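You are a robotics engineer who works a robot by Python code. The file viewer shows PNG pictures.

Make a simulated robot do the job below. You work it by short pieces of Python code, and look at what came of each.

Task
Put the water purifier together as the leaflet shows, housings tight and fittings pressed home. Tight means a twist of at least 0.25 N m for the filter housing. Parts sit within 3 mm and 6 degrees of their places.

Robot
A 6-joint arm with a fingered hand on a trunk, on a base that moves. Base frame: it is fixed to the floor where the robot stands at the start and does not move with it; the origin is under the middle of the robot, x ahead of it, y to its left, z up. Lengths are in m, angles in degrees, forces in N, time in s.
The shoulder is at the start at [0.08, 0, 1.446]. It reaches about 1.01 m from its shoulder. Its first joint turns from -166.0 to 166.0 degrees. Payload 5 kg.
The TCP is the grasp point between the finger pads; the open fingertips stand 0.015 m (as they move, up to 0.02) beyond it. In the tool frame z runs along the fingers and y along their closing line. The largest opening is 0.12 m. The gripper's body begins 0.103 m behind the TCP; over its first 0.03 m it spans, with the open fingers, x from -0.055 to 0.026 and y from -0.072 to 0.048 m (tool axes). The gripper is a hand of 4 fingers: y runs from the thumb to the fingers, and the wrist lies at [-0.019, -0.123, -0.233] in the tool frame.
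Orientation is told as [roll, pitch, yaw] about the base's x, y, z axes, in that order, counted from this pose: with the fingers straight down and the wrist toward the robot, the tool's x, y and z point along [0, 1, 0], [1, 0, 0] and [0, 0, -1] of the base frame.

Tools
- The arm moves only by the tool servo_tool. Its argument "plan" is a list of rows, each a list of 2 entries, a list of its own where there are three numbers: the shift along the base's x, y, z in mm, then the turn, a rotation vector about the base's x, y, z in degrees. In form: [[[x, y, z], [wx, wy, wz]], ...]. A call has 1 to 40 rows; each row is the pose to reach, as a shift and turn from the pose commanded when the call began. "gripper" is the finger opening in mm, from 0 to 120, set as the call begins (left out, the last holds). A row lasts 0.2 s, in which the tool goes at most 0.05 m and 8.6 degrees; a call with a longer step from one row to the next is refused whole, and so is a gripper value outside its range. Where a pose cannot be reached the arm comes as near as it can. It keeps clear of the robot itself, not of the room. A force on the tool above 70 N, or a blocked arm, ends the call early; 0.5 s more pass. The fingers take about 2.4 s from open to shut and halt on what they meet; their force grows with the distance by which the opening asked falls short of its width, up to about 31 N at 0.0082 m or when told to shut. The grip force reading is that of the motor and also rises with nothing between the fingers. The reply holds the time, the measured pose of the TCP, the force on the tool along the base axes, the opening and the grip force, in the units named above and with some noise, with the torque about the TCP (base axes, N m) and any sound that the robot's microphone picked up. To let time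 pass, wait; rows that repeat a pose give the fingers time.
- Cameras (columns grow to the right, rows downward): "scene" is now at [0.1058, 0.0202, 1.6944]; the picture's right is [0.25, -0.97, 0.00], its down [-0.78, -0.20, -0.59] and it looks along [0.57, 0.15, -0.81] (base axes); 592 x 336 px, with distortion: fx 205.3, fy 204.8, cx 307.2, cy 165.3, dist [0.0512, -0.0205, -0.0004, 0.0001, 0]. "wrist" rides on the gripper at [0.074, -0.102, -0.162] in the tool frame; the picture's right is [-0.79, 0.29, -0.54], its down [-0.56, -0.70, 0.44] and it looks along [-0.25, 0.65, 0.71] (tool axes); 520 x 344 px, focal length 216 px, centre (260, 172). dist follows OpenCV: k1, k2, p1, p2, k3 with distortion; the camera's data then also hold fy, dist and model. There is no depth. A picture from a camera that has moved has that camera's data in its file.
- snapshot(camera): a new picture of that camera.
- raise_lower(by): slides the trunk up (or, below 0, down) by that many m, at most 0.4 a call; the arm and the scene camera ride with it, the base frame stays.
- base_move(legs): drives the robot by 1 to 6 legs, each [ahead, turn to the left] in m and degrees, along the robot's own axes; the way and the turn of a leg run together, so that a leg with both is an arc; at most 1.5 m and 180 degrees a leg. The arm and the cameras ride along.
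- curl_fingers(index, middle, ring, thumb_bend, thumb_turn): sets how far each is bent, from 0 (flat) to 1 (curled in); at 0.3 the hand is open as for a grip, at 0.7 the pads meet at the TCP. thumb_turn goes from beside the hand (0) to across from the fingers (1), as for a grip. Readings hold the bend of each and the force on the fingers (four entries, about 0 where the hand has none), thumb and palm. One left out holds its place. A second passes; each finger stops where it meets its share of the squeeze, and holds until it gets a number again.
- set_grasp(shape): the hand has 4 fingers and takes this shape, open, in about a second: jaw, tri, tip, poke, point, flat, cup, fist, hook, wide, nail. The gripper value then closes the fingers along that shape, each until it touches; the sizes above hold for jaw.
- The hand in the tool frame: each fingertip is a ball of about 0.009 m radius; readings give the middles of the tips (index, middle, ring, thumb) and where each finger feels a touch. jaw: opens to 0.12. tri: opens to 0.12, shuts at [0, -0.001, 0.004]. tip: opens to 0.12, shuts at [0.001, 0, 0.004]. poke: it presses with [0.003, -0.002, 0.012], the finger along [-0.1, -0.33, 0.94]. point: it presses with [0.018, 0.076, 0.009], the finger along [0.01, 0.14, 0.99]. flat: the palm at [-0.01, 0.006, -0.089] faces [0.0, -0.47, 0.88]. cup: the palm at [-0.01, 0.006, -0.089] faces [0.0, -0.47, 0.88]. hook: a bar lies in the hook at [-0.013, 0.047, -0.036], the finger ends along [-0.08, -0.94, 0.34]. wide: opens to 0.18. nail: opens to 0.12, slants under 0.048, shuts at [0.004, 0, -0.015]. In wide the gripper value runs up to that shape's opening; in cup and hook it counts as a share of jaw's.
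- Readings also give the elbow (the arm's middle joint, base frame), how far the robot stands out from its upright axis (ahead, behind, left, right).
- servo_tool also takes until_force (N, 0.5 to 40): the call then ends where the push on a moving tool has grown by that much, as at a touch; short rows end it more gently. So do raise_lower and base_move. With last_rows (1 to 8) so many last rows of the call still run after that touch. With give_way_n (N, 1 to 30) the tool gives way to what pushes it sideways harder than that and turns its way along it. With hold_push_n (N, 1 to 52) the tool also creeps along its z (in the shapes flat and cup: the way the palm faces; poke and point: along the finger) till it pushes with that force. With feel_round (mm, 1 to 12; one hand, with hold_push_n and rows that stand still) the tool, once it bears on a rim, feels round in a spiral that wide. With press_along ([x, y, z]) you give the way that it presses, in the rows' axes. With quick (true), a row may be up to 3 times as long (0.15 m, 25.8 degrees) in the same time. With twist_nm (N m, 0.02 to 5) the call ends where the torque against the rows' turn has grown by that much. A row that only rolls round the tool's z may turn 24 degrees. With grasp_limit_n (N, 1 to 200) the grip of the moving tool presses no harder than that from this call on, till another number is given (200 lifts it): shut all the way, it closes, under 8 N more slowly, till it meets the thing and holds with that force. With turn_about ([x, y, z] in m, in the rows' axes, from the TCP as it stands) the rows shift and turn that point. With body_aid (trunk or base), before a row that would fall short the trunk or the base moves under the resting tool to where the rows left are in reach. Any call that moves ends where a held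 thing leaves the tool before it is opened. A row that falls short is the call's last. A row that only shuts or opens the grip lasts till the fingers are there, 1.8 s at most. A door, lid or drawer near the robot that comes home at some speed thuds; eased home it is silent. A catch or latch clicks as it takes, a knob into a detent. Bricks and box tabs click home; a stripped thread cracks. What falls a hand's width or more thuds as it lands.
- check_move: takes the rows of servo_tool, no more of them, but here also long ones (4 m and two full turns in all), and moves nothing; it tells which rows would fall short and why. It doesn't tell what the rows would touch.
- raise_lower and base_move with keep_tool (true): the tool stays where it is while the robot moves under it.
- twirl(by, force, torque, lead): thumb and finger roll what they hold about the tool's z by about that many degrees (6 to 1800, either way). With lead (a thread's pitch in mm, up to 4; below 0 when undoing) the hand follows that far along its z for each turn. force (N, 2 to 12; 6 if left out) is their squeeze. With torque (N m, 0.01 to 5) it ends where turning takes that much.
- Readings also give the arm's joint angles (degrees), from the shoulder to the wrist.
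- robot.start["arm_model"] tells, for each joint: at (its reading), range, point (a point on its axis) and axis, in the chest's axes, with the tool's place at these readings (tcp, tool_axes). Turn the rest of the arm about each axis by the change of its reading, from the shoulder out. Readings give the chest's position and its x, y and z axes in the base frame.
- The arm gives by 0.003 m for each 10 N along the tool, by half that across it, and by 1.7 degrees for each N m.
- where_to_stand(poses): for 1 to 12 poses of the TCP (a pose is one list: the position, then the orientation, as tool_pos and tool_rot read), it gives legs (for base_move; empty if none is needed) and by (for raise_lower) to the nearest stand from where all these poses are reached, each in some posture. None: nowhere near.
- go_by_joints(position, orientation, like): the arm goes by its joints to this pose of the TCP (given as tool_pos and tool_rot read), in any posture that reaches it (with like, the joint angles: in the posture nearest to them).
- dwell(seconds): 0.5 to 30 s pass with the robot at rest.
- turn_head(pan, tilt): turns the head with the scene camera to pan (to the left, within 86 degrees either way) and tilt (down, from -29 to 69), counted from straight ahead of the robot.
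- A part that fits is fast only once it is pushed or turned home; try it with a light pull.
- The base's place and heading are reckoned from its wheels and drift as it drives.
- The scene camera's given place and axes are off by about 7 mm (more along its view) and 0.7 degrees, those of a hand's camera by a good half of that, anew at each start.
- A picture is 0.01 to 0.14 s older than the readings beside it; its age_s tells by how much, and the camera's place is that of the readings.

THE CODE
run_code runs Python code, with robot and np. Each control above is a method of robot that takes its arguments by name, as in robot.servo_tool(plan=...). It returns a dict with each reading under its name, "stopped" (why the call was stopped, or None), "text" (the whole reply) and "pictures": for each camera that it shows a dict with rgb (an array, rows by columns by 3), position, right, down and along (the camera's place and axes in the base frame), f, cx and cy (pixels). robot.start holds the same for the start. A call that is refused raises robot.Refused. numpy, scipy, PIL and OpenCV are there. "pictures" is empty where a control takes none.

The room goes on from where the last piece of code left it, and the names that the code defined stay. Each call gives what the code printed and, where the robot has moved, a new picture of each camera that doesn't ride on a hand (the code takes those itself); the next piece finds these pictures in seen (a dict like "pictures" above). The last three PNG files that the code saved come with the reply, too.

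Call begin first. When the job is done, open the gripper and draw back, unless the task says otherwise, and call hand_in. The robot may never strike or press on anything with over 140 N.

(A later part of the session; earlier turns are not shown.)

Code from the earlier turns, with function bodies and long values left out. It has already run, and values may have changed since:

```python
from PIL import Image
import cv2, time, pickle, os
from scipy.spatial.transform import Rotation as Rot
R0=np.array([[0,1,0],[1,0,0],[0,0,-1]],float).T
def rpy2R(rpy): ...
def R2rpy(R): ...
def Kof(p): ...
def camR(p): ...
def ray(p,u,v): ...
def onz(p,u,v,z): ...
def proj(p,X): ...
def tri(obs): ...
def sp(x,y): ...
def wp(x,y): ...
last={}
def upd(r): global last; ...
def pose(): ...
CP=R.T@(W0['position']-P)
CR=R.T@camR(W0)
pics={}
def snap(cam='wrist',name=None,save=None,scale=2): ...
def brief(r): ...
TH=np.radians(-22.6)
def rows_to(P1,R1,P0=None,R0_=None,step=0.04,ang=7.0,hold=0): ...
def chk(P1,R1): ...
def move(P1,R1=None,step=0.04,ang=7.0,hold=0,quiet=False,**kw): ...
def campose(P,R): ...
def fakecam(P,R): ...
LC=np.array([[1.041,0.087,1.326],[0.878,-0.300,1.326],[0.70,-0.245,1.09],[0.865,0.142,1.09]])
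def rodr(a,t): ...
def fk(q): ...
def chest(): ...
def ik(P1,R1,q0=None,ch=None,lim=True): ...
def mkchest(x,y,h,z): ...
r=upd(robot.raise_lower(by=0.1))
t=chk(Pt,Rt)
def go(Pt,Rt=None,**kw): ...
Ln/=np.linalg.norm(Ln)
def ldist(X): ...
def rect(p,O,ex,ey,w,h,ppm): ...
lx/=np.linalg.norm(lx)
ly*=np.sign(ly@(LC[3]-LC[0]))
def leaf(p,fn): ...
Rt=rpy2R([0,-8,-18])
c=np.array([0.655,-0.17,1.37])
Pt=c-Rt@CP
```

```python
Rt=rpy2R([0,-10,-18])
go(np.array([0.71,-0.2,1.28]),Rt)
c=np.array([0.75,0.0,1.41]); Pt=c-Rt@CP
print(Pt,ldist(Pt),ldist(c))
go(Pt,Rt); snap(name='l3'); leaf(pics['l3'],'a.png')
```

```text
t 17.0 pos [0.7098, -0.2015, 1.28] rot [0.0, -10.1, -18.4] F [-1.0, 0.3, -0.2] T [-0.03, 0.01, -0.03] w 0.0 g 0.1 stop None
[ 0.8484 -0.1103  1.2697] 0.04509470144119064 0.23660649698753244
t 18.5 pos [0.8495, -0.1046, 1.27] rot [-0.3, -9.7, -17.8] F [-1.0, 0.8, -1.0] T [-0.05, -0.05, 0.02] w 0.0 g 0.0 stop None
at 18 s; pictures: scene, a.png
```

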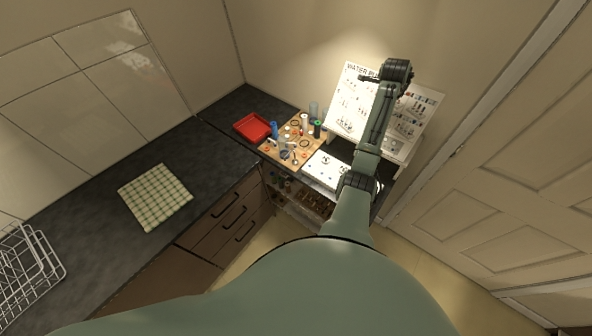

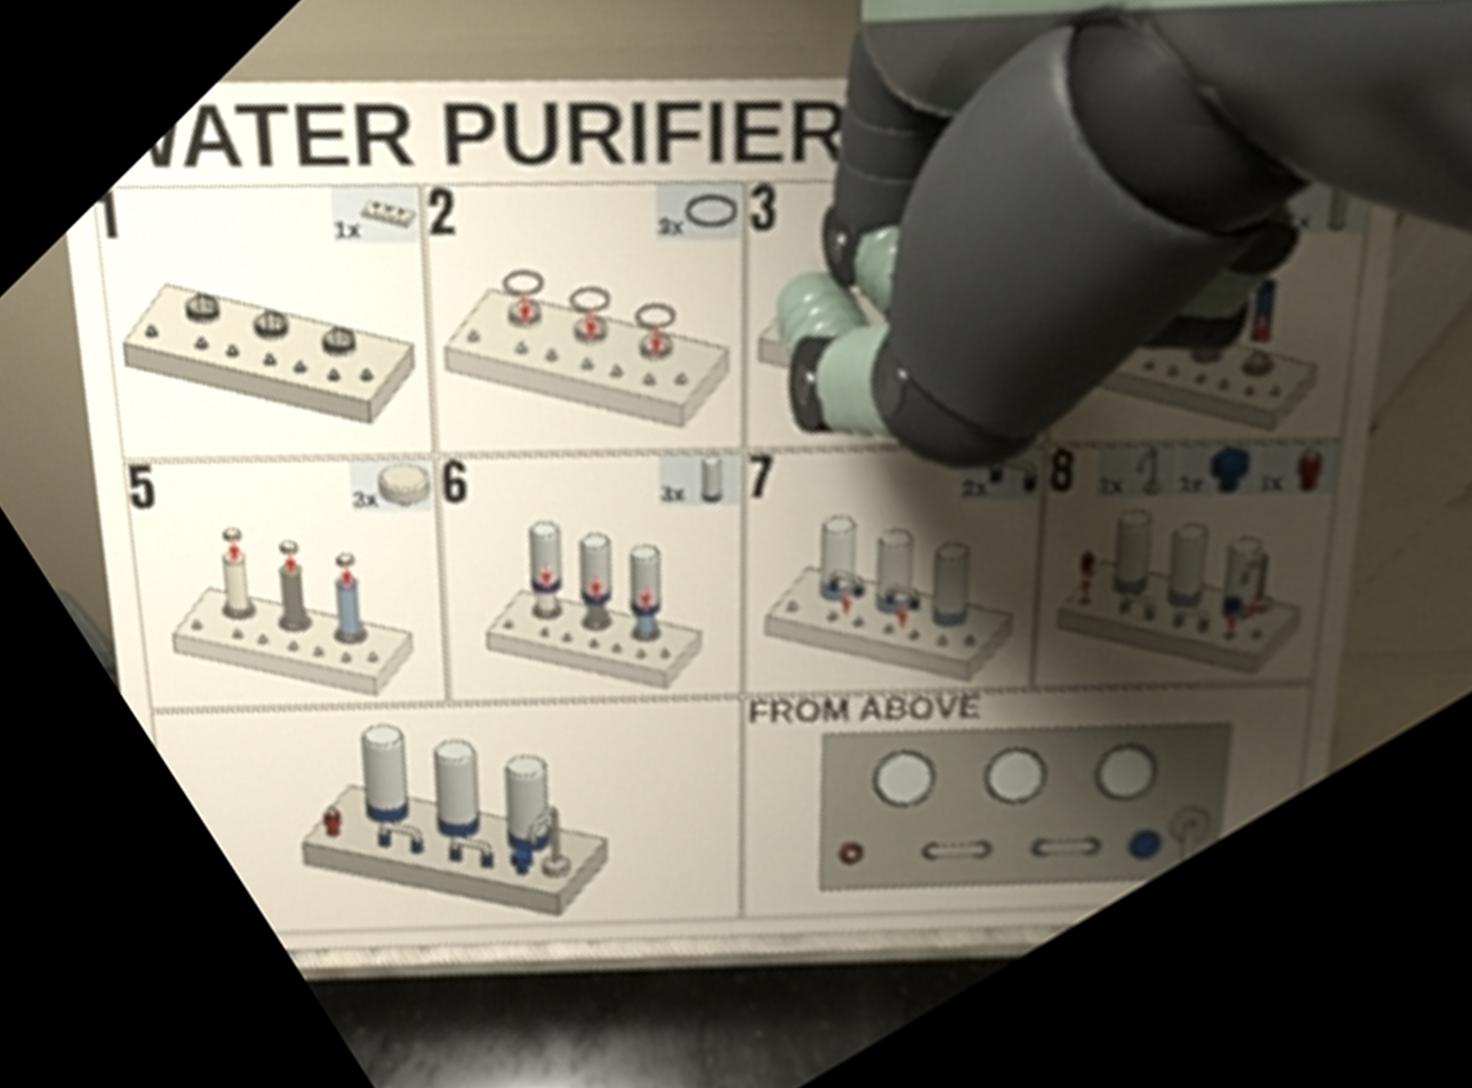

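```python
go(np.array([0.72,0.0,1.26]),rpy2R([0,-5,-18]))
go(np.array([0.82,0.2,1.2]),rpy2R([0,0,-10]))
snap(name='o2',save='a.png',scale=3)
go(np.array([0.80,0.36,1.2]),rpy2R([0,5,10]))
snap(name='o3',save='b.png',scale=3)
print(last['text'])
```

```text
t 20.0 pos [0.7187, -0.0056, 1.2569] rot [0.3, -5.7, -18.1] F [0.9, 0.0, -0.4] T [-0.03, 0.0, 0.0] w 0.0 g 0.0 stop None
t 21.8 pos [0.8199, 0.1964, 1.1999] rot [-0.3, 0.5, -10.0] F [-0.1, 0.0, -0.2] T [0.0, -0.01, 0.01] w 0.0 g 0.0 stop None
t 23.4 pos [0.7989, 0.3648, 1.204] rot [0.2, 5.1, 10.2] F [-0.1, -0.3, 0.5] T [0.01, 0.01, 0.02] w 0.0 g 0.1 stop None
clock: 23.4
tool_pos: [0.7989, 0.3648, 1.204]
tool_rot: [0.2, 5.1, 10.2]
ft_force: [-0.1, -0.3, 0.5]
torque: [0.01, 0.01, 0.02]
width: 0.0
grip_force: 0.1
shape: fist
bend: [1.0, 1.0, 1.0, 0.84, 0.84]
finger forces: [0.1, 0.0, 0.1, 0.1, 0.0, 0.0]
fingertips: [[0.0074, -0.0062, -0.0679], [-0.0121, -0.0076, -0.0682], [-0.033, -0.012, -0.0748], [0.025, 0.0199, -0.0214]]
joint angles: [-27.7, 59.3, 0.0, 50.2, -9.2, -78.9, 17.0]
elbow: [0.4063, 0.1702, 1.3688]
joints allow a turn about the tool's z of: [30.0, -50.0]
trunk travel left (down, up): [-0.825, 0.015]
robot x, y, heading: [-0.0017, -0.0011, -0.0]
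stands out: [0.864, 0.296, 0.436, 0.338]
chest position: [0.0004, -0.0004, 1.5443]
chest axes: [[1.0, 0.0, -0.0001], [0.0, 1.0, 0.0006], [0.0001, -0.0006, 1.0]]
head pan, tilt: [14.7, 53.7]
at 23 s; pictures: scene, a.png, b.png
```

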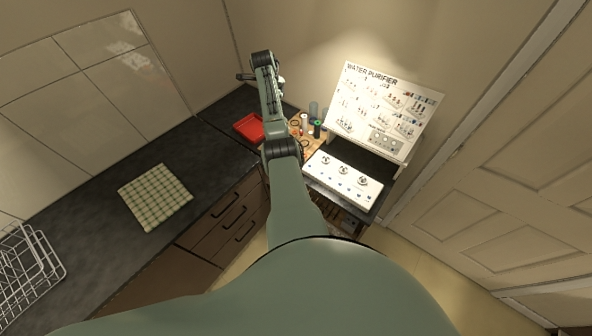

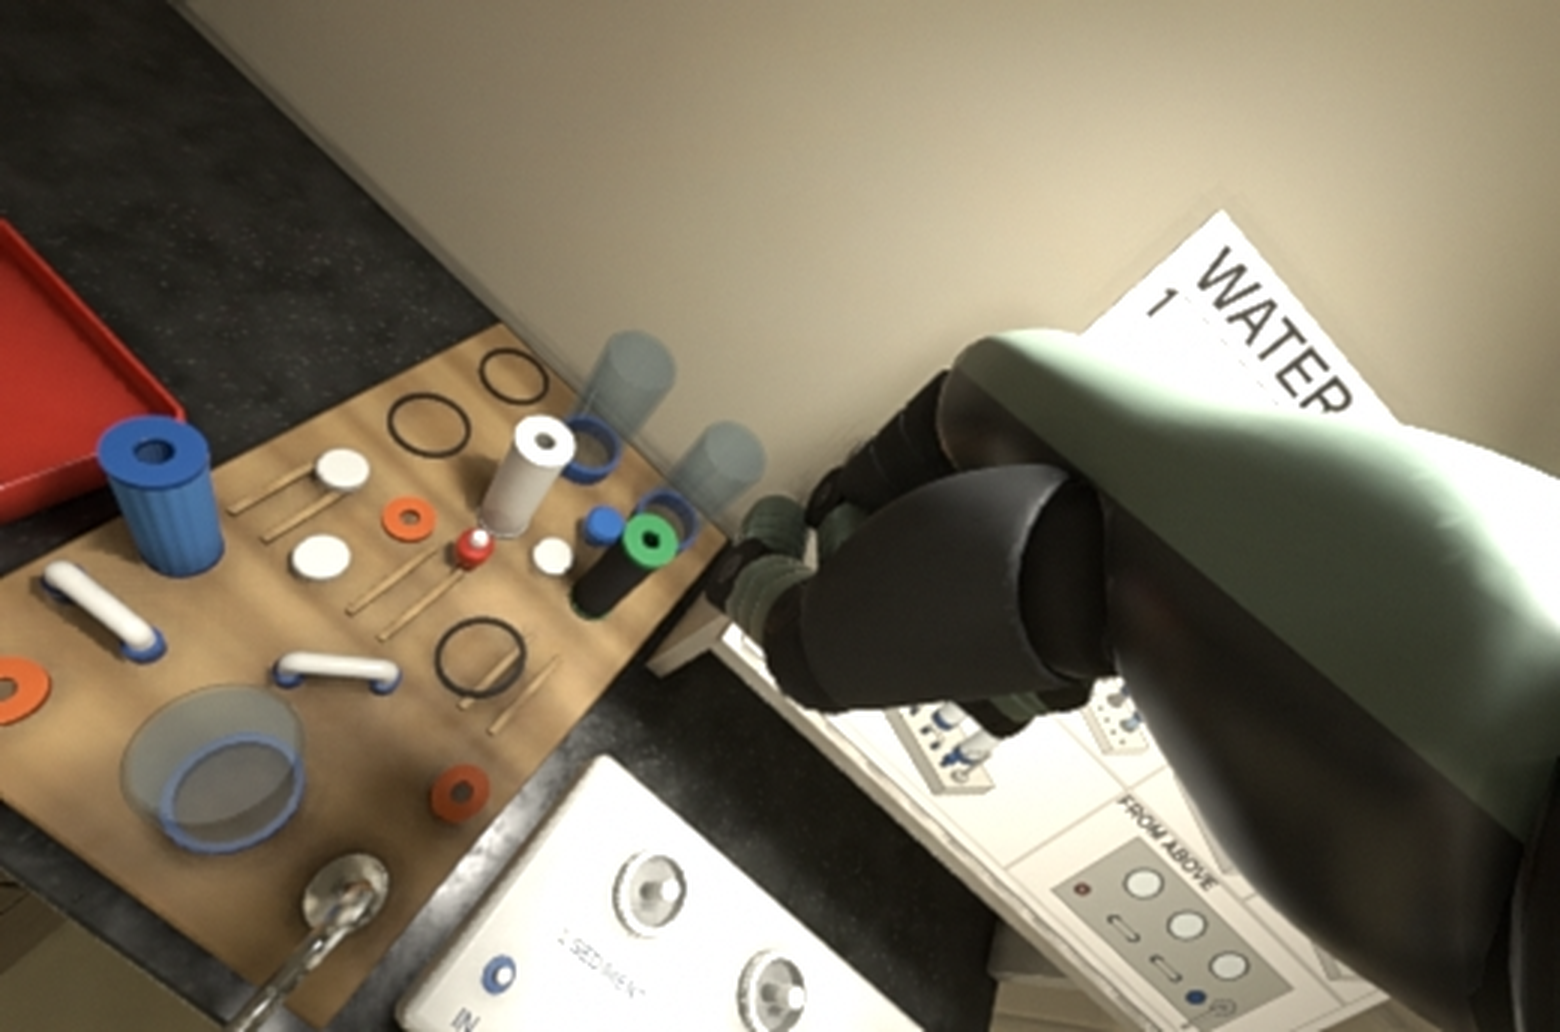

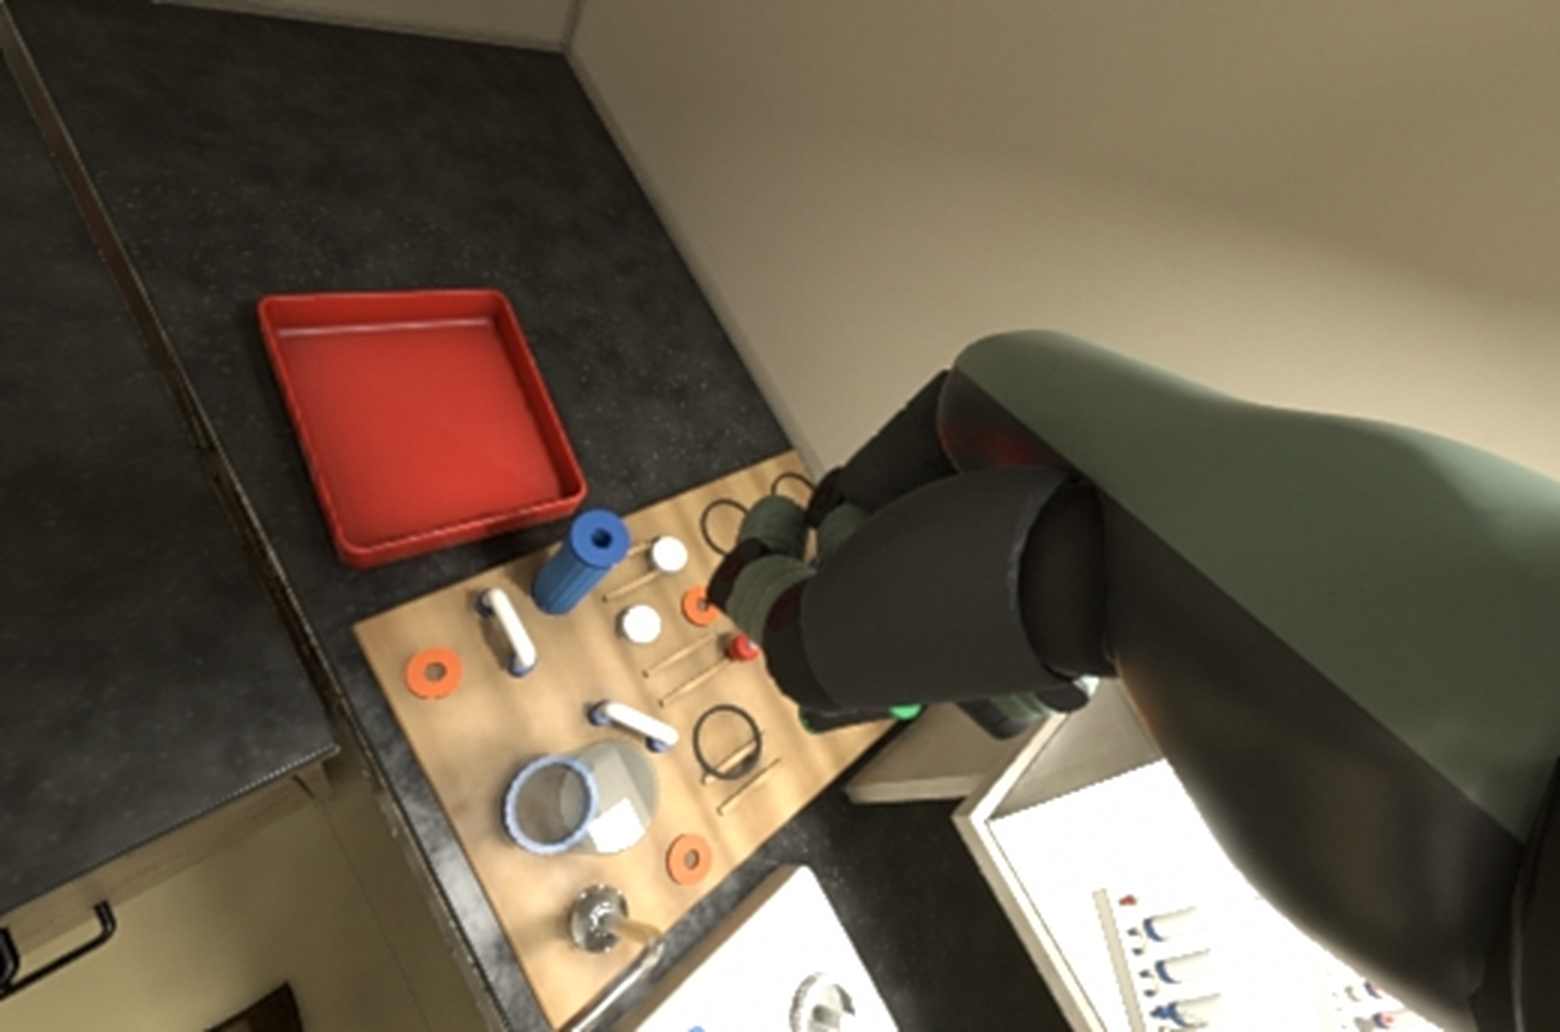

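```python
def px(x,y,k): return ((x+.5)/k-.5,(y+.5)/k-.5)
EU=np.array([np.cos(TH),np.sin(TH),0]);EV=np.array([-np.sin(TH),np.cos(TH),0])
def uv(X): return np.array([X@EU,X@EV,X[2]])
F={'ringA':dict(o1=(369,226),o2=(514,376)),
'ringB':dict(o1=(329,250),o2=(428,424)),
'ringC':dict(o1=(379,370),o2=(480,657),o3=(727,742)),
'washA':dict(o1=(143,379),o3=(435,671)),
'washB':dict(o1=(329,298),o2=(409,518)),
'washC':dict(o1=(381,436),o2=(461,792),o3=(690,859)),
'capA':dict(o1=(292,270),o2=(342,468),o3=(669,553)),
'capB':dict(o1=(290,315),o2=(321,555),o3=(641,623)),
'capC':dict(o1=(408,318),o2=(553,555)),
'blue':dict(o1=(231,241),o2=(153,452),o3=(601,538)),
'white':dict(o1=(409,245),o2=(544,441)),
'green':dict(o1=(470,296),o2=(650,541)),
'plug':dict(o1=(433,301),o2=(603,523)),
'red':dict(o1=(373,303),o2=(480,537)),
'hA':dict(o1=(450,205),o2=(640,365)),
'hB':dict(o1=(502,254),o2=(730,455)),
'hC':dict(o1=(271,430),o2=(233,793),o3=(549,806)),
'tap':dict(o1=(334,483),o2=(345,892),o3=(598,918)),
'u1a':dict(o1=(168,316),o2=(58,573),o3=(495,597)),
'u1b':dict(o1=(213,349),o2=(143,638),o3=(526,658)),
'u2a':dict(o2=(290,663),o3=(611,709)),
'u2b':dict(o2=(388,672),o3=(667,738)),
's1':dict(o1=(492,480),o2=(660,890)),
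's2':dict(o1=(563,533),o2=(792,995)),
'IN':dict(o1=(423,516),o2=(506,973)),
'bc1':dict(o1=(58,368),o3=(353,626)),
'bc2':dict(o1=(356,197),o2=(501,323),o3=(796,449)),
'bc3':dict(o1=(334,549),o2=(325,1031)),
'leafBL':dict(o2=(722,612),o3=(953,815)),
'leafTL':dict(o1=(746,96),o2=(1222,210)),
}
K_={'o1':2,'o2':3,'o3':3}
for n,o in F.items():
    X,e=tri([(pics[k],*px(*v,K_[k])) for k,v in o.items()])
    print(n,X,uv(X),np.abs(e).max())
print('counter corner',uv(onz(pics['o3'],*px(340,748,3),0.87)))
```

```text
ringA [1.138  0.3284 0.8738] [0.9244 0.7405 0.8738] 0.3
ringB [1.0524 0.3637 0.8755] [0.8318 0.7402 0.8755] 0.1
ringC [0.8919 0.2548 0.8801] [0.7255 0.578  0.8801] 0.5
washA [0.7975 0.4566 0.8777] [0.5607 0.728  0.8777] 0.4
washB [0.9701 0.3396 0.879 ] [0.7651 0.6863 0.879 ] 0.0
washC [0.808  0.2313 0.8795] [0.6571 0.5241 0.8795] 0.7
capA [0.9796 0.3907 0.8895] [0.7543 0.7372 0.8895] 0.4
capB [0.917  0.3709 0.8872] [0.704  0.6948 0.8872] 0.5
capC [0.9835 0.2379 0.8885] [0.8165 0.5976 0.8885] 0.1
blue [0.8955 0.4362 0.9916] [0.6591 0.7468 0.9916] 0.3
white [1.0058 0.2834 0.9888] [0.8197 0.6482 0.9888] 0.1
green [0.9684 0.1947 0.9913] [0.8192 0.5518 0.9913] 0.1
plug [1.0206 0.2131 0.9022] [0.8603 0.5889 0.9022] 0.2
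red [0.9601 0.2913 0.9154] [0.7744 0.6379 0.9154] 0.1
hA [1.0929 0.2497 1.0095] [0.9131 0.6505 1.0095] 0.6
hB [1.0628 0.16   1.0025] [0.9197 0.5561 1.0025] 0.3
hC [0.7766 0.3406 0.8905] [0.586  0.6129 0.8905] 0.8
tap [0.7445 0.2669 0.88  ] [0.5848 0.5325 0.88  ] 0.6
u1a [0.8521 0.4627 0.9055] [0.6089 0.7546 0.9055] 0.3
u1b [0.8366 0.4176 0.8982] [0.6118 0.707  0.8982] 0.8
u2a [0.8458 0.3498 0.9007] [0.6464 0.648  0.9007] 0.3
u2b [0.8595 0.3015 0.892 ] [0.6776 0.6087 0.892 ] 0.7
s1 [0.7805 0.0952 0.9097] [0.684  0.3879 0.9097] 0.6
s2 [ 0.7402 -0.0177  0.906 ] [0.6902 0.2681 0.906 ] 1.3
IN [0.7239 0.1733 0.9054] [0.6017 0.4382 0.9054] 0.6
bc1 [0.7894 0.5149 0.8697] [0.5309 0.7787 0.8697] 1.1
bc2 [1.1865 0.361  0.8736] [0.9567 0.7892 0.8736] 0.2
bc3 [0.6859 0.2462 0.8733] [0.5386 0.4909 0.8733] 0.4
leafBL [0.8985 0.1552 1.0449] [0.7698 0.4886 1.0449] 5.9
leafTL [1.0336 0.0864 1.3226] [0.921  0.477  1.3226] 0.2
counter corner [0.4971 0.7097 0.87  ]
at 23 s; pictures: none, as the robot has not moved
```

```python
for q in [(566,50),(700,265),(826,470)]: print(uv(onz(pics['o3'],*px(*q,3),0.872)))
for q in [(180,10),(500,315),(720,505)]: print(uv(onz(pics['o2'],*px(*q,3),0.872)))
for Pt in [(0.5,0.05,1.12),(0.45,0.1,1.1),(0.5,0.1,1.15)]:
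  for pit in [25,35]:
    Rt=rpy2R([0,pit,0]); print(Pt,pit,ik(Pt,Rt,lim=False), proj(fakecam(np.array(Pt),Rt),[[0.3,0.3,.2],[0.3,-0.3,.2],[0,0.3,0.2]]).round().tolist())
```

```text
[0.9536 1.3323 0.872 ]
[0.9696 1.0282 0.872 ]
[0.9817 0.7553 0.872 ]
[0.9573 1.1568 0.872 ]
[0.9645 0.7976 0.872 ]
[0.9881 0.5296 0.872 ]
(0.5, 0.05, 1.12) 25 (array([  -4.3801,   15.5516,    0.    ,  121.0757,   -1.1698, -124.661 ,    3.6113]), np.float64(3.885071560550797e-13)) [[113.0, 209.0], [228.0, 271.0], [60.0, 277.0]]
(0.5, 0.05, 1.12) 35 (array([  -3.9369,   20.5937,    0.    ,  112.5924,   -0.2527, -131.1956,    3.7686]), np.float64(1.2352932910851708e-12)) [[138.0, 178.0], [243.0, 241.0], [96.0, 235.0]]
(0.45, 0.1, 1.1) 25 (array([ -12.8138,    8.7169,    0.    ,  126.7526,   -3.2403, -123.73  ,   10.7343]), np.float64(3.3904368983013406e-13)) [[130.0, 206.0], [242.0, 268.0], [80.0, 272.0]]
(0.45, 0.1, 1.1) 35 (array([ -11.3936,   13.8851,    0.    ,  118.968 ,   -0.5916, -130.9024,   11.0001]), np.float64(5.769230474636558e-13)) [[154.0, 176.0], [257.0, 238.0], [113.0, 232.0]]
(0.5, 0.1, 1.15) 25 (array([ -11.2866,   19.3021,    0.    ,  121.76  ,   -3.0798, -129.2581,    9.0885]), np.float64(2.7051727575435934e-08)) [[125.0, 215.0], [235.0, 274.0], [76.0, 279.0]]
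(0.5, 0.1, 1.15) 35 (array([ -10.1672,   23.9535,    0.    ,  113.2716,   -0.5762, -135.2654,    9.7527]), np.float64(3.390193469766257e-08)) [[149.0, 184.0], [250.0, 243.0], [110.0, 238.0]]
at 23 s; pictures: none, as the robot has not moved
```

```python
go(np.array([0.62,0.25,1.15]),rpy2R([0,8,0]))
go(np.array([0.45,0.1,1.1]),rpy2R([0,14,0]))
snap(name='b1',save='a.png',scale=2)
print(last['stands out'],last['joint angles'])
Image.fromarray(rect(pics['b1'],np.array([0.9,0.8,0.0]),np.array([0,-1.,0]),np.array([-1.,0,0]),1.4,1.3,700)).save('b.png')
```

```text
t 25.1 pos [0.6221, 0.2485, 1.1492] rot [0.3, 7.5, -0.1] F [0.6, 0.4, -0.1] T [-0.01, 0.02, 0.05] w 0.0 g 0.0 stop None
t 26.8 pos [0.4476, 0.0983, 1.1003] rot [-0.3, 14.3, 0.0] F [0.3, 0.7, 0.4] T [0.01, 0.03, -0.02] w 0.0 g 0.0 stop None
[0.524, 0.296, 0.338, 0.338] [-14.7, 1.8, 0.0, 134.2, -6.3, -113.7, 10.8]
at 27 s; pictures: scene, a.png, b.png
```

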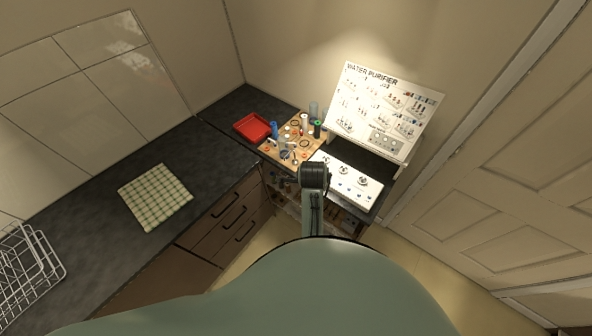

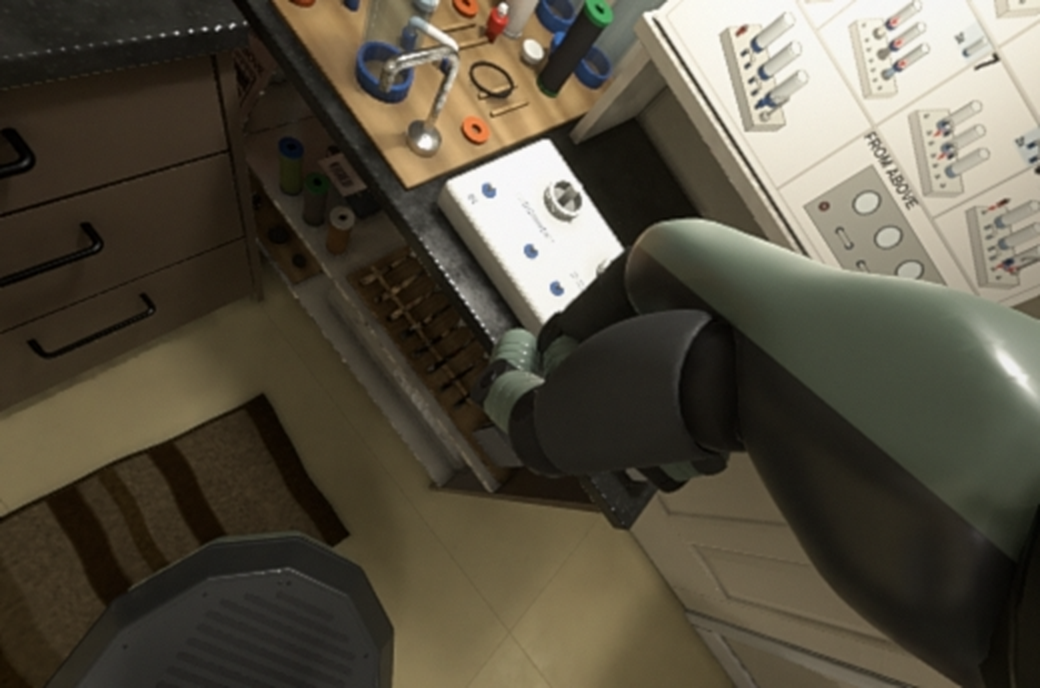

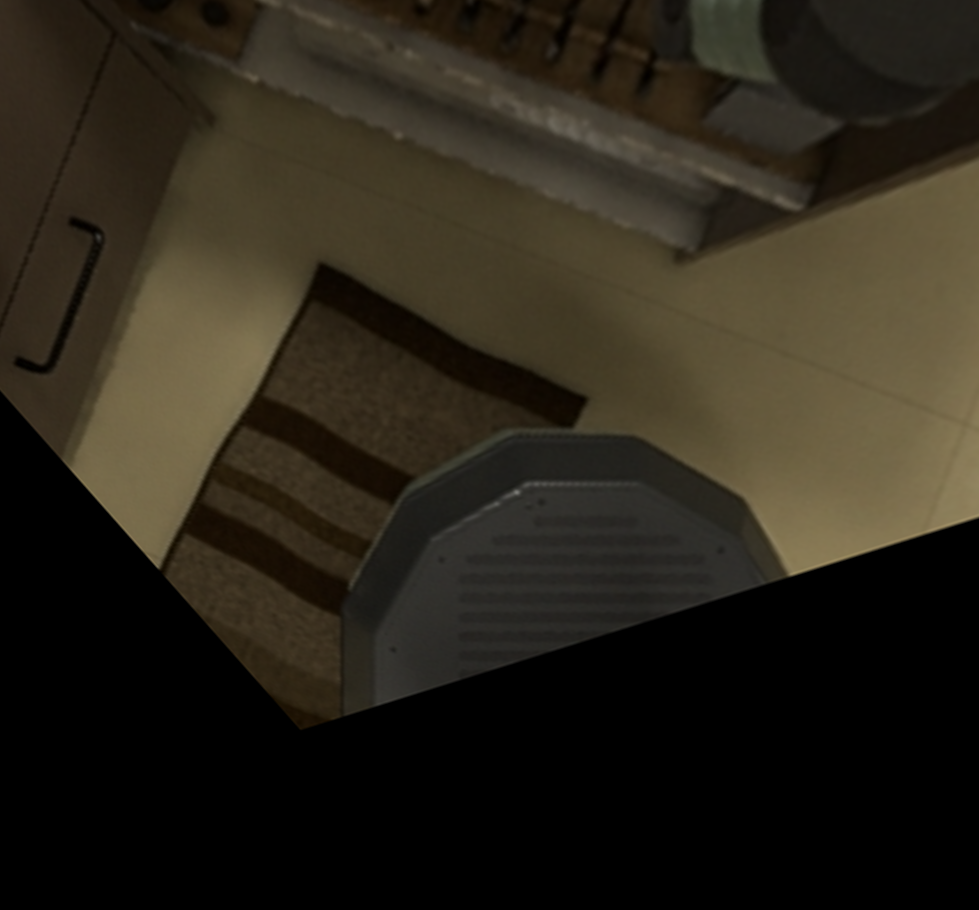

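```python
go(np.array([0.45,0.0,1.16]),rpy2R([0,0,0]))
tgt=0.165*EU+0.305*EV
a=np.degrees(np.arctan2(tgt[1],tgt[0])); d=np.linalg.norm(tgt)
print(tgt,a,d)
r=upd(robot.base_move(legs=[[0,float(a)],[float(d),0],[0,float(-a-2)]])); print(r['text'])
snap(save='a.png')
```

```text
t 27.9 pos [0.4486, 0.0053, 1.1568] rot [0.1, 0.8, 0.3] F [-1.2, -0.1, -0.2] T [0.0, -0.06, 0.01] w 0.0 g 0.0 stop None
[0.2695 0.2182 0.    ] 38.98733855692741 0.3467708176879941
clock: 34.5
tool_pos: [0.7156, 0.1844, 1.1553]
tool_rot: [-0.2, 0.9, -2.8]
ft_force: [0.2, 0.8, 0.8]
torque: [0.03, -0.03, 0.02]
width: 0.0
grip_force: 0.0
shape: fist
bend: [1.0, 1.0, 1.0, 0.84, 0.84]
finger forces: [0.0, 0.0, 0.0, 0.0, 0.0, 0.0]
fingertips: [[0.0074, -0.0062, -0.0679], [-0.0121, -0.0076, -0.0682], [-0.033, -0.012, -0.0748], [0.025, 0.0199, -0.0214]]
joint angles: [3.4, -2.5, 0.0, 146.8, 2.1, -108.2, -2.3]
elbow: [0.3665, 0.1988, 1.1366]
trunk travel left (down, up): [-0.824, 0.016]
robot x, y, heading: [0.2655, 0.2071, -3.2]
stands out: [0.503, 0.296, 0.338, 0.338]
chest position: [0.2667, 0.2046, 1.5444]
chest axes: [[0.9986, -0.0534, 0.0], [0.0534, 0.9986, 0.0], [0.0, 0.0, 1.0]]
head pan, tilt: [14.7, 53.7]
at 35 s; pictures: scene, a.png
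```

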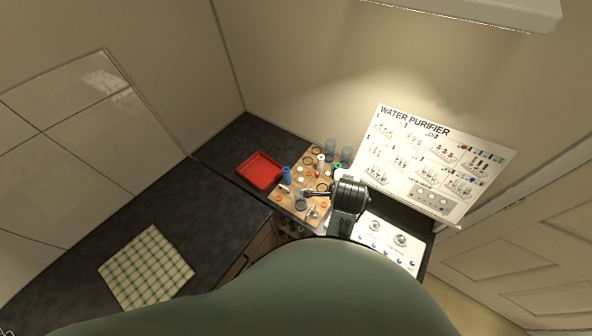

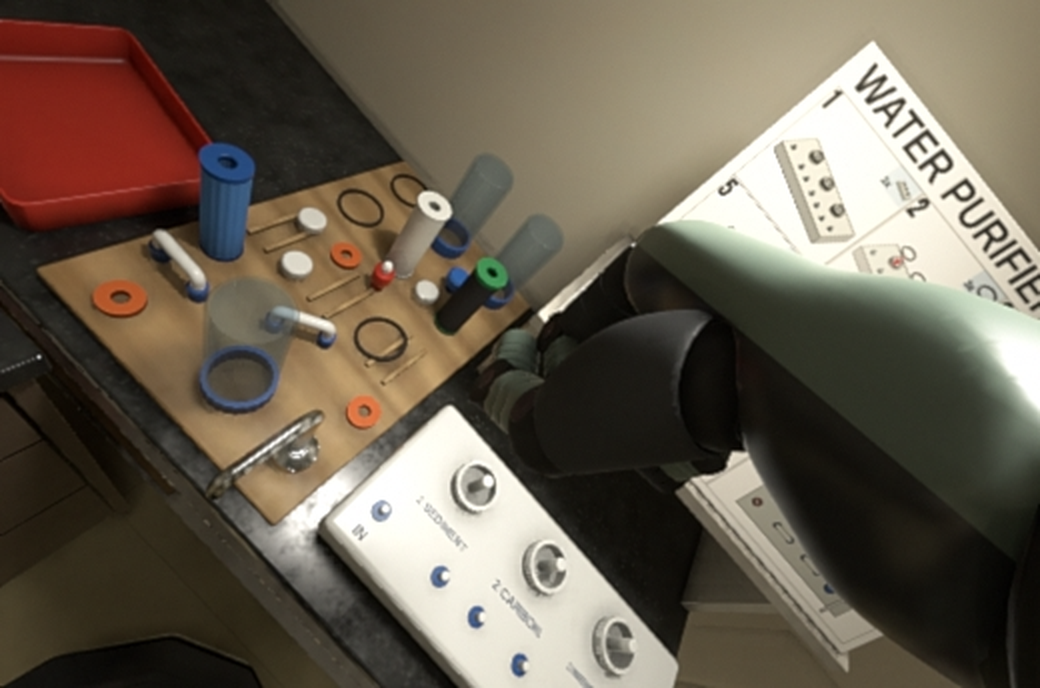

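```python
def TP(u,v,z): return u*EU+v*EV+np.array([0,0,z])
RT=Rot.from_euler('z',TH).as_matrix()
def TR(yaw=0,pitch=0,roll=0): return Rot.from_euler('z',TH+np.radians(yaw)).as_matrix()@Rot.from_euler('xy',[roll,pitch],degrees=True).as_matrix()@R0
def refresh():
    return upd(robot.dwell(seconds=0.5))
def view(name,Pt,Rt,**kw):
    go(Pt,Rt,quiet=True,**kw); refresh(); return snap(name=name)
V=[('m1',(0.62,0.38,1.10),(0,0,0)),
('m2',(0.62,0.25,1.02),(0,5,0)),
('m3',(0.62,0.12,1.02),(0,5,0)),
('m4',(0.62,0.02,1.02),(-20,5,0)),
('m5',(0.58,0.10,1.02),(-50,0,0)),
('m6',(0.58,0.25,1.04),(-45,0,0)),
('m7',(0.66,0.25,1.02),(35,5,0)),
('m8',(0.68,0.14,1.02),(60,0,0)),
]
for n,p_,r_ in V:
    print(n,ik(TP(*p_),TR(*r_),lim=False)[0].round(0))
```

```text
m1 [ 10.  -9.   0. 140.  -6. -95.   7.]
m2 [ 37. -10.   0. 128.   9. -87. -16.]
m3 [ 58.  -1.   0. 119.  19. -92. -33.]
m4 [ 65.   5.   0. 112.  13. -88. -23.]
m5 [ 49. -12.   0. 128. -12. -81.  19.]
m6 [ 18. -17.   0. 135. -26. -91.  39.]
m7 [ 42.   2.   0. 116.  27. -98. -49.]
m8 [  56.   17.    0.   93.   40. -111.  -82.]
at 35 s; pictures: none, as the robot has not moved
```

```python
V[6]=('m7',(0.64,0.25,1.02),(35,5,0)); V[7]=('m8',(0.64,0.14,1.02),(60,0,0))
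for n,p_,r_ in V:
    view(n,TP(*p_),TR(*r_))
def sheet(names,fn,cols=2,k=1.5):
    ims=[cv2.resize(pics[n]['rgb'],None,fx=k,fy=k,interpolation=cv2.INTER_CUBIC) for n in names]
    while len(ims)%cols: ims.append(ims[0]*0)
    Image.fromarray(np.vstack([np.hstack(ims[i:i+cols]) for i in range(0,len(ims),cols)])).save(fn)
sheet(['m1','m2','m3','m4'],'a.png');sheet(['m5','m6','m7','m8'],'b.png')
for n in ['m1','m2','m3','m4','m5','m6','m7','m8']:
    p=pics[n];P,R=p['tool'];print(n,R.T@(p['position']-P),Rot.from_matrix(CR.T@R.T@camR(p)).as_rotvec(degrees=True),p['age_s'])
```

```text
NOT MOVED would fall short: row 3, 4 (row 3: the arm would meet the robot's body; short by 0.008 m and 0.0 degrees; the last pose is in reach with the trunk moved by -0.05 m; with body_aid the robot looks for a place from which the rows are in reach)
fingertips at the last pose, as now bent (base frame): [[0.637, 0.016, 1.107], [0.618, 0.011, 1.107], [0.597, 0.006, 1.114], [0.663, -0.001, 1.061]]
Traceback (most recent call last):
  File "code16", line 4, in <module>
    view(n,TP(*p_),TR(*r_))
    ~~~~^^^^^^^^^^^^^^^^^^^
  File "code15", line 8, in view
    go(Pt,Rt,quiet=True,**kw); refresh(); return snap(name=name)
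    ~~^^^^^^^^^^^^^^^^^^^^^^^
  File "code7", line 6, in go
    print('NOT MOVED',t); raise RuntimeError('unreachable')
                          ^^^^^^^^^^^^^^^^^^^^^^^^^^^^^^^^^
RuntimeError: unreachable
at 43 s; pictures: scene
```

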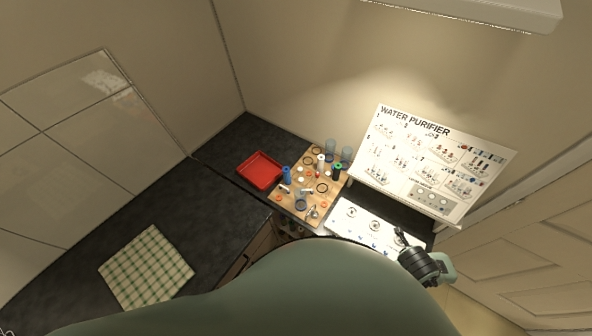

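```python
r=upd(robot.raise_lower(by=-0.08,keep_tool=True)); brief(r); print(r['chest position'],r['elbow'])
V[5]=('m6',(0.61,0.22,1.02),(-45,0,0)); V[7]=('m8',(0.64,0.14,1.0),(50,0,0))
for n,p_,r_ in V[5:]:
    view(n,TP(*p_),TR(*r_)); print(last['joint angles'],last['elbow'])
def sheet(names,fn,cols=2,k=1.5):
    ims=[cv2.resize(pics[n]['rgb'],None,fx=k,fy=k,interpolation=cv2.INTER_CUBIC) for n in names]
    while len(ims)%cols: ims.append(ims[0]*0)
    Image.fromarray(np.vstack([np.hstack(ims[i:i+cols]) for i in range(0,len(ims),cols)])).save(fn)
sheet(['m1','m2','m3','m4'],'a.png');sheet(['m5','m6','m7','m8'],'b.png')
for n in ['m1','m2','m3','m4','m5','m6','m7','m8']:
    p=pics[n];P,R=p['tool'];print(n,R.T@(p['position']-P),Rot.from_matrix(CR.T@R.T@camR(p)).as_rotvec(degrees=True),p['age_s'])
```

```text
t 45.2 pos [0.5758, -0.1297, 1.0235] rot [0.2, 0.1, -72.7] F [0.2, -0.2, 1.0] T [0.04, 0.0, -0.01] w 0.0 g 0.1 stop None
[0.2669, 0.2046, 1.4655] [0.3476, 0.1993, 1.0573]
[25.0, -7.5, 0.0, 139.1, -22.9, -100.6, 29.0] [0.3351, 0.2047, 1.0588]
[43.2, 5.0, 0.0, 126.7, 28.8, -110.7, -43.1] [0.3977, 0.1456, 1.0642]
NOT MOVED would fall short: row 3 (row 3: joint 5 at its end (1 is at the shoulder); short by 0.012 m and 2.0 degrees; the last pose is in reach with the trunk moved by 0.05 m; with body_aid the robot looks for a place from which the rows are in reach)
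fingertips at the last pose, as now bent (base frame): [[0.636, -0.112, 1.067], [0.644, -0.13, 1.067], [0.65, -0.151, 1.074], [0.651, -0.085, 1.021]]
Traceback (most recent call last):
  File "code17", line 5, in <module>
    view(n,TP(*p_),TR(*r_)); print(last['joint angles'],last['elbow'])
    ~~~~^^^^^^^^^^^^^^^^^^^
  File "code15", line 8, in view
    go(Pt,Rt,quiet=True,**kw); refresh(); return snap(name=name)
    ~~^^^^^^^^^^^^^^^^^^^^^^^
  File "code7", line 6, in go
    print('NOT MOVED',t); raise RuntimeError('unreachable')
                          ^^^^^^^^^^^^^^^^^^^^^^^^^^^^^^^^^
RuntimeError: unreachable
at 50 s; pictures: scene
```

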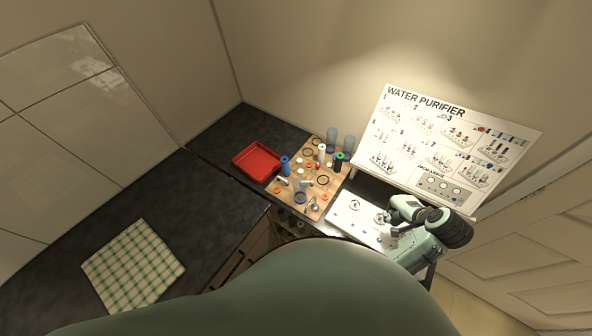

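```python
view('m8',TP(0.63,0.14,0.99),TR(30,0,0))
def sheet(names,fn,cols=2,k=1.5):
    ims=[cv2.resize(pics[n]['rgb'],None,fx=k,fy=k,interpolation=cv2.INTER_CUBIC) for n in names]
    while len(ims)%cols: ims.append(ims[0]*0)
    Image.fromarray(np.vstack([np.hstack(ims[i:i+cols]) for i in range(0,len(ims),cols)])).save(fn)
sheet(['m1','m2','m3','m4'],'a.png');sheet(['m5','m6','m7','m8'],'b.png')
for n in ['m1','m2','m3','m4','m5','m6','m7','m8']:
    p=pics[n];P,R=p['tool'];print(n,R.T@(p['position']-P),Rot.from_matrix(CR.T@R.T@camR(p)).as_rotvec(degrees=True),p['age_s'])
```

```text
m1 [ 0.0725 -0.1022 -0.1597] [ 0.3058  0.0491 -0.0403] 0.037
m2 [ 0.0732 -0.1014 -0.1601] [0.0909 0.0968 0.09  ] 0.023
m3 [ 0.0744 -0.1018 -0.1604] [0.1292 0.0475 0.0788] 0.041
m4 [ 0.0735 -0.1009 -0.1619] [0.1181 0.0321 0.0319] 0.019
m5 [ 0.0747 -0.1017 -0.1599] [ 0.0565  0.0896 -0.1153] 0.044
m6 [ 0.0739 -0.1006 -0.1604] [-0.0084  0.0126  0.0328] 0.031
m7 [ 0.074  -0.0998 -0.161 ] [ 0.1224 -0.1011 -0.0004] 0.034
m8 [ 0.0728 -0.1018 -0.1621] [ 0.2003 -0.0861  0.0031] 0.036
at 52 s; pictures: scene, a.png, b.png
```

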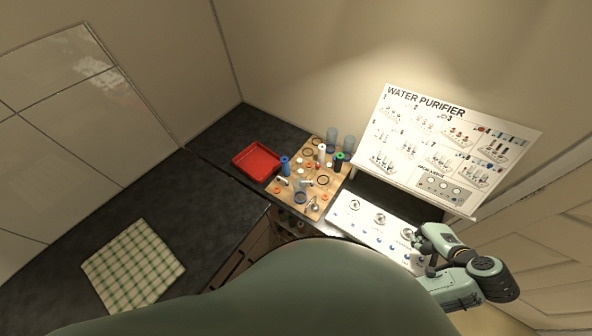

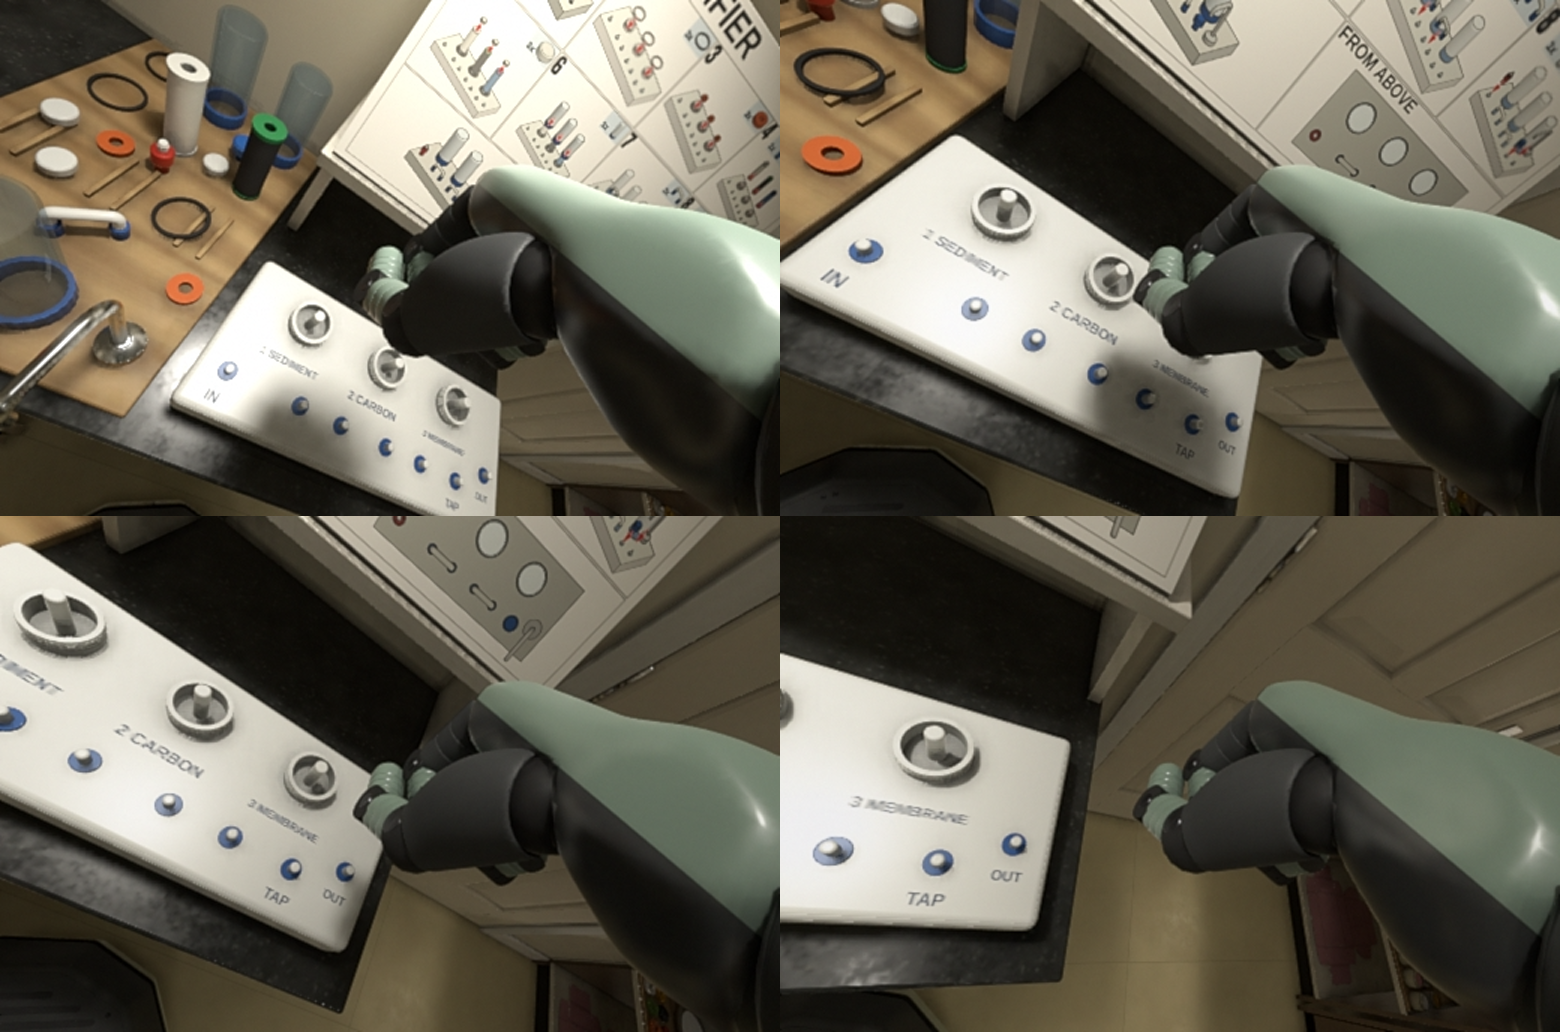

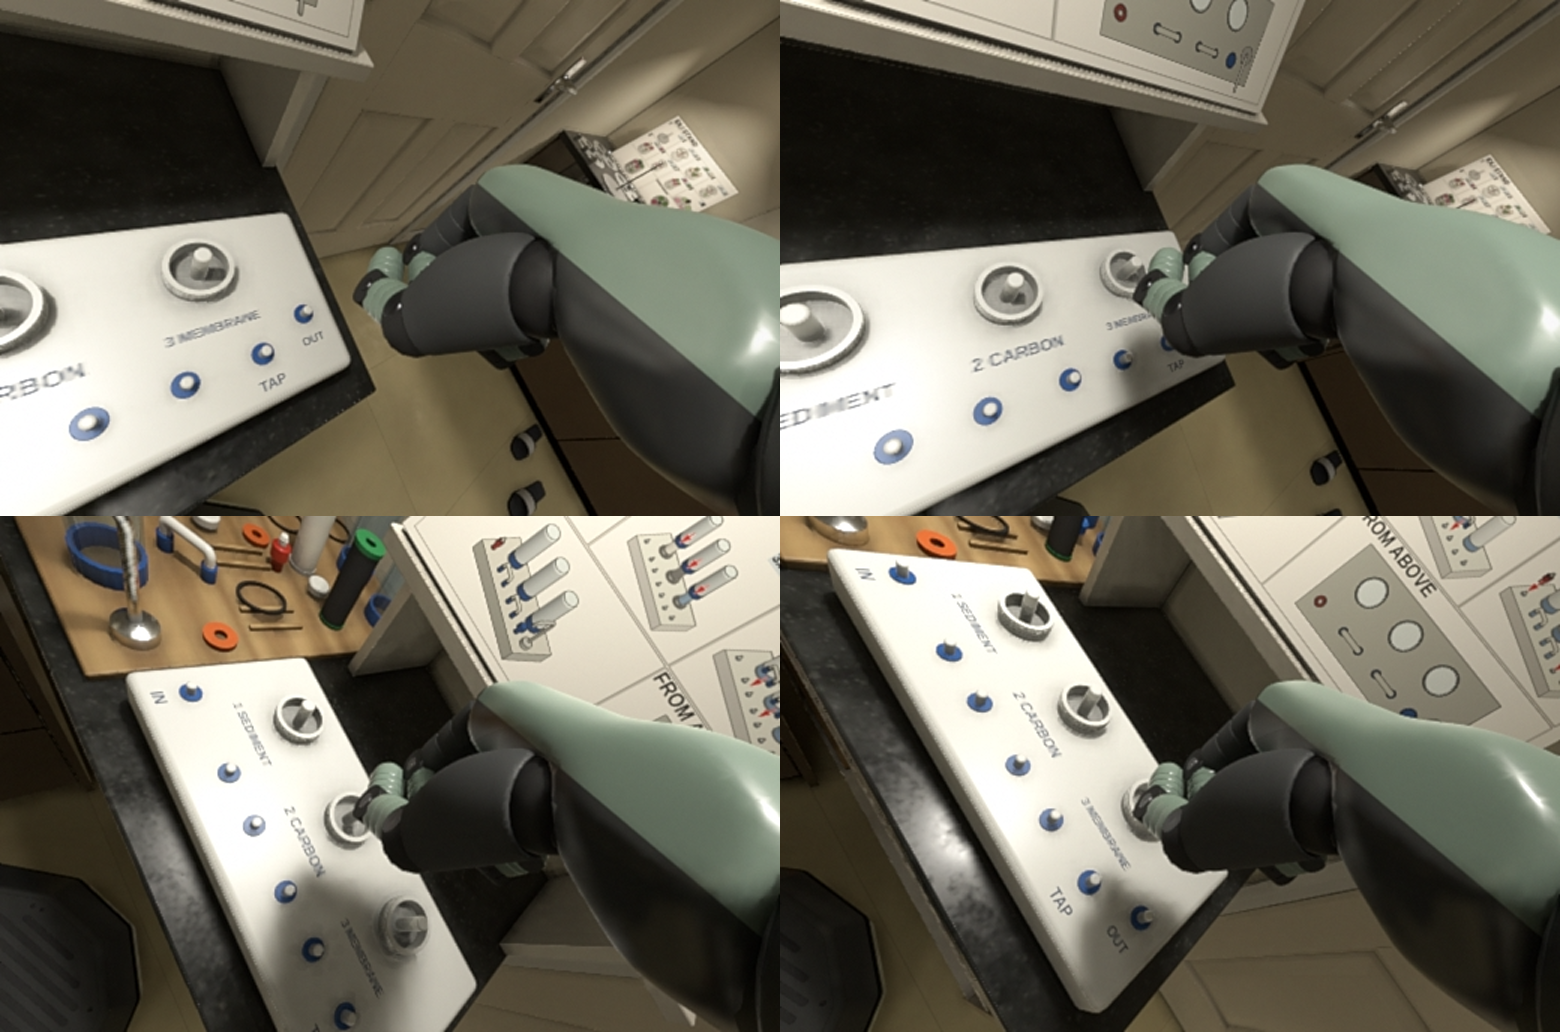

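```python
for i in range(6):
    r=refresh(); p=snap()
    P,R=p['tool'];print(r['tool_pos'],r['tool_rot'],p['position'],R.T@(p['position']-P),Rot.from_matrix(CR.T@R.T@camR(p)).as_rotvec(degrees=True),p['age_s'])
print(r['text'])
r=robot.snapshot(camera='wrist'); print(r['text'],r['taken'])
print(repr(r['pictures']['wrist']['position'].tolist()))
```

```text
[0.6344, -0.1137, 0.9843] [0.1, 0.0, 7.7] [ 0.5238 -0.0554  1.1466] [ 0.0729 -0.1018 -0.1622] [ 0.199  -0.0876  0.0031] 0.046
[0.6345, -0.1137, 0.9843] [0.1, 0.0, 7.7] [ 0.5238 -0.0555  1.1466] [ 0.0728 -0.1019 -0.1622] [ 0.1971 -0.0901  0.0073] 0.023
[0.6345, -0.1138, 0.9844] [0.1, 0.0, 7.7] [ 0.5239 -0.0555  1.1466] [ 0.0729 -0.1018 -0.1621] [ 0.2003 -0.0886  0.0062] 0.034
[0.6345, -0.1138, 0.9843] [0.1, 0.0, 7.7] [ 0.5238 -0.0555  1.1466] [ 0.0729 -0.1019 -0.1622] [ 0.199  -0.0901  0.0062] 0.044
[0.6345, -0.1138, 0.9843] [0.1, 0.0, 7.7] [ 0.5238 -0.0555  1.1466] [ 0.0729 -0.1019 -0.1622] [ 0.199  -0.0901  0.0062] 0.021
[0.6345, -0.1138, 0.9843] [0.1, 0.0, 7.7] [ 0.5238 -0.0555  1.1466] [ 0.0729 -0.1019 -0.1622] [ 0.199  -0.0901  0.0062] 0.032
clock: 55.1
tool_pos: [0.6345, -0.1138, 0.9843]
tool_rot: [0.1, 0.0, 7.7]
ft_force: [0.3, 0.7, -0.4]
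mean force: [-0.1, 0.06, 0.52]
torque: [0.01, 0.02, -0.02]
width: 0.0
grip_force: 0.1
shape: fist
bend: [1.0, 1.0, 1.0, 0.84, 0.84]
finger forces: [0.1, 0.1, 0.0, 0.0, 0.0, 0.0]
fingertips: [[0.0074, -0.0062, -0.0679], [-0.0121, -0.0076, -0.0682], [-0.033, -0.012, -0.0748], [0.025, 0.0199, -0.0214]]
joint angles: [61.2, 6.2, 0.0, 116.8, 36.7, -106.2, -56.1]
elbow: [0.3828, 0.1253, 1.0653]
trunk travel left (down, up): [-0.744, 0.096]
robot x, y, heading: [0.2655, 0.2071, -3.1]
stands out: [0.44, 0.296, 0.338, 0.4]
chest position: [0.2659, 0.2036, 1.4676]
chest axes: [[0.9986, -0.0531, 0.0], [0.0531, 0.9986, 0.0001], [0.0, -0.0001, 1.0]]
head pan, tilt: [14.7, 53.7]
taken 
[0.5238, -0.0555, 1.1466]
at 55 s; pictures: scene
```

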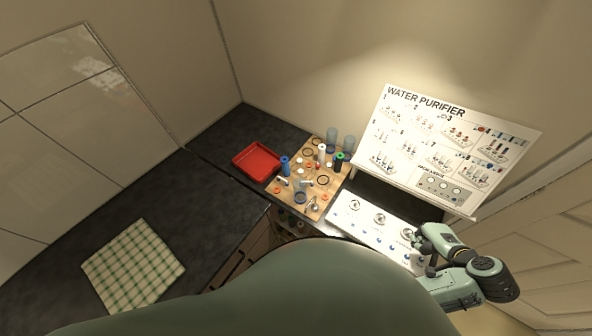

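```python
V[7]=('m8',(0.63,0.14,0.99),(30,0,0))
for n,p_,r_ in V:
    P,R=pics[n]['tool']; print(n,(uv(P)-p_)*1000,Rot.from_matrix(R@TR(*r_).T).as_rotvec(degrees=True))
def top(p,u0,u1,v0,v1,z,ppm):
    # picture rows run from far (u1) to near, columns from left (v1) to right
    return rect(p,TP(u1,v1,z),-EV,-EU,v1-v0,u1-u0,ppm)
ims=[top(pics[n],0.55,0.75,0.04,0.50,0.903,1600) for n in ['m1','m2','m3','m4','m5','m6','m7','m8']]
Image.fromarray(np.vstack([np.hstack(ims[i:i+2]) for i in range(0,8,2)])).save('a.png')
```

```text
m1 [-0.6603  0.7468  0.3   ] [ 0.0772  0.1845 -0.2   ]
m2 [ 1.3487  1.2769 -0.6   ] [ 0.0539 -0.1305  0.2914]
m3 [ 0.1096 -3.6611 -0.1   ] [ 0.0534 -0.1307 -0.1086]
m4 [-1.0775  0.3085 -1.7   ] [-0.2143  0.0614 -0.0827]
m5 [-0.0955  1.5528  2.8   ] [ 0.1551 -0.1611 -0.1002]
m6 [-2.4851  0.4971  2.2   ] [ 0.0382 -0.0924  0.1   ]
m7 [ 1.0554 -1.5684 -1.4   ] [-0.2709 -0.1611 -0.2741]
m8 [-0.6595 -1.0797 -5.6   ] [0.0991 0.0131 0.3   ]
at 55 s; pictures: a.png
```

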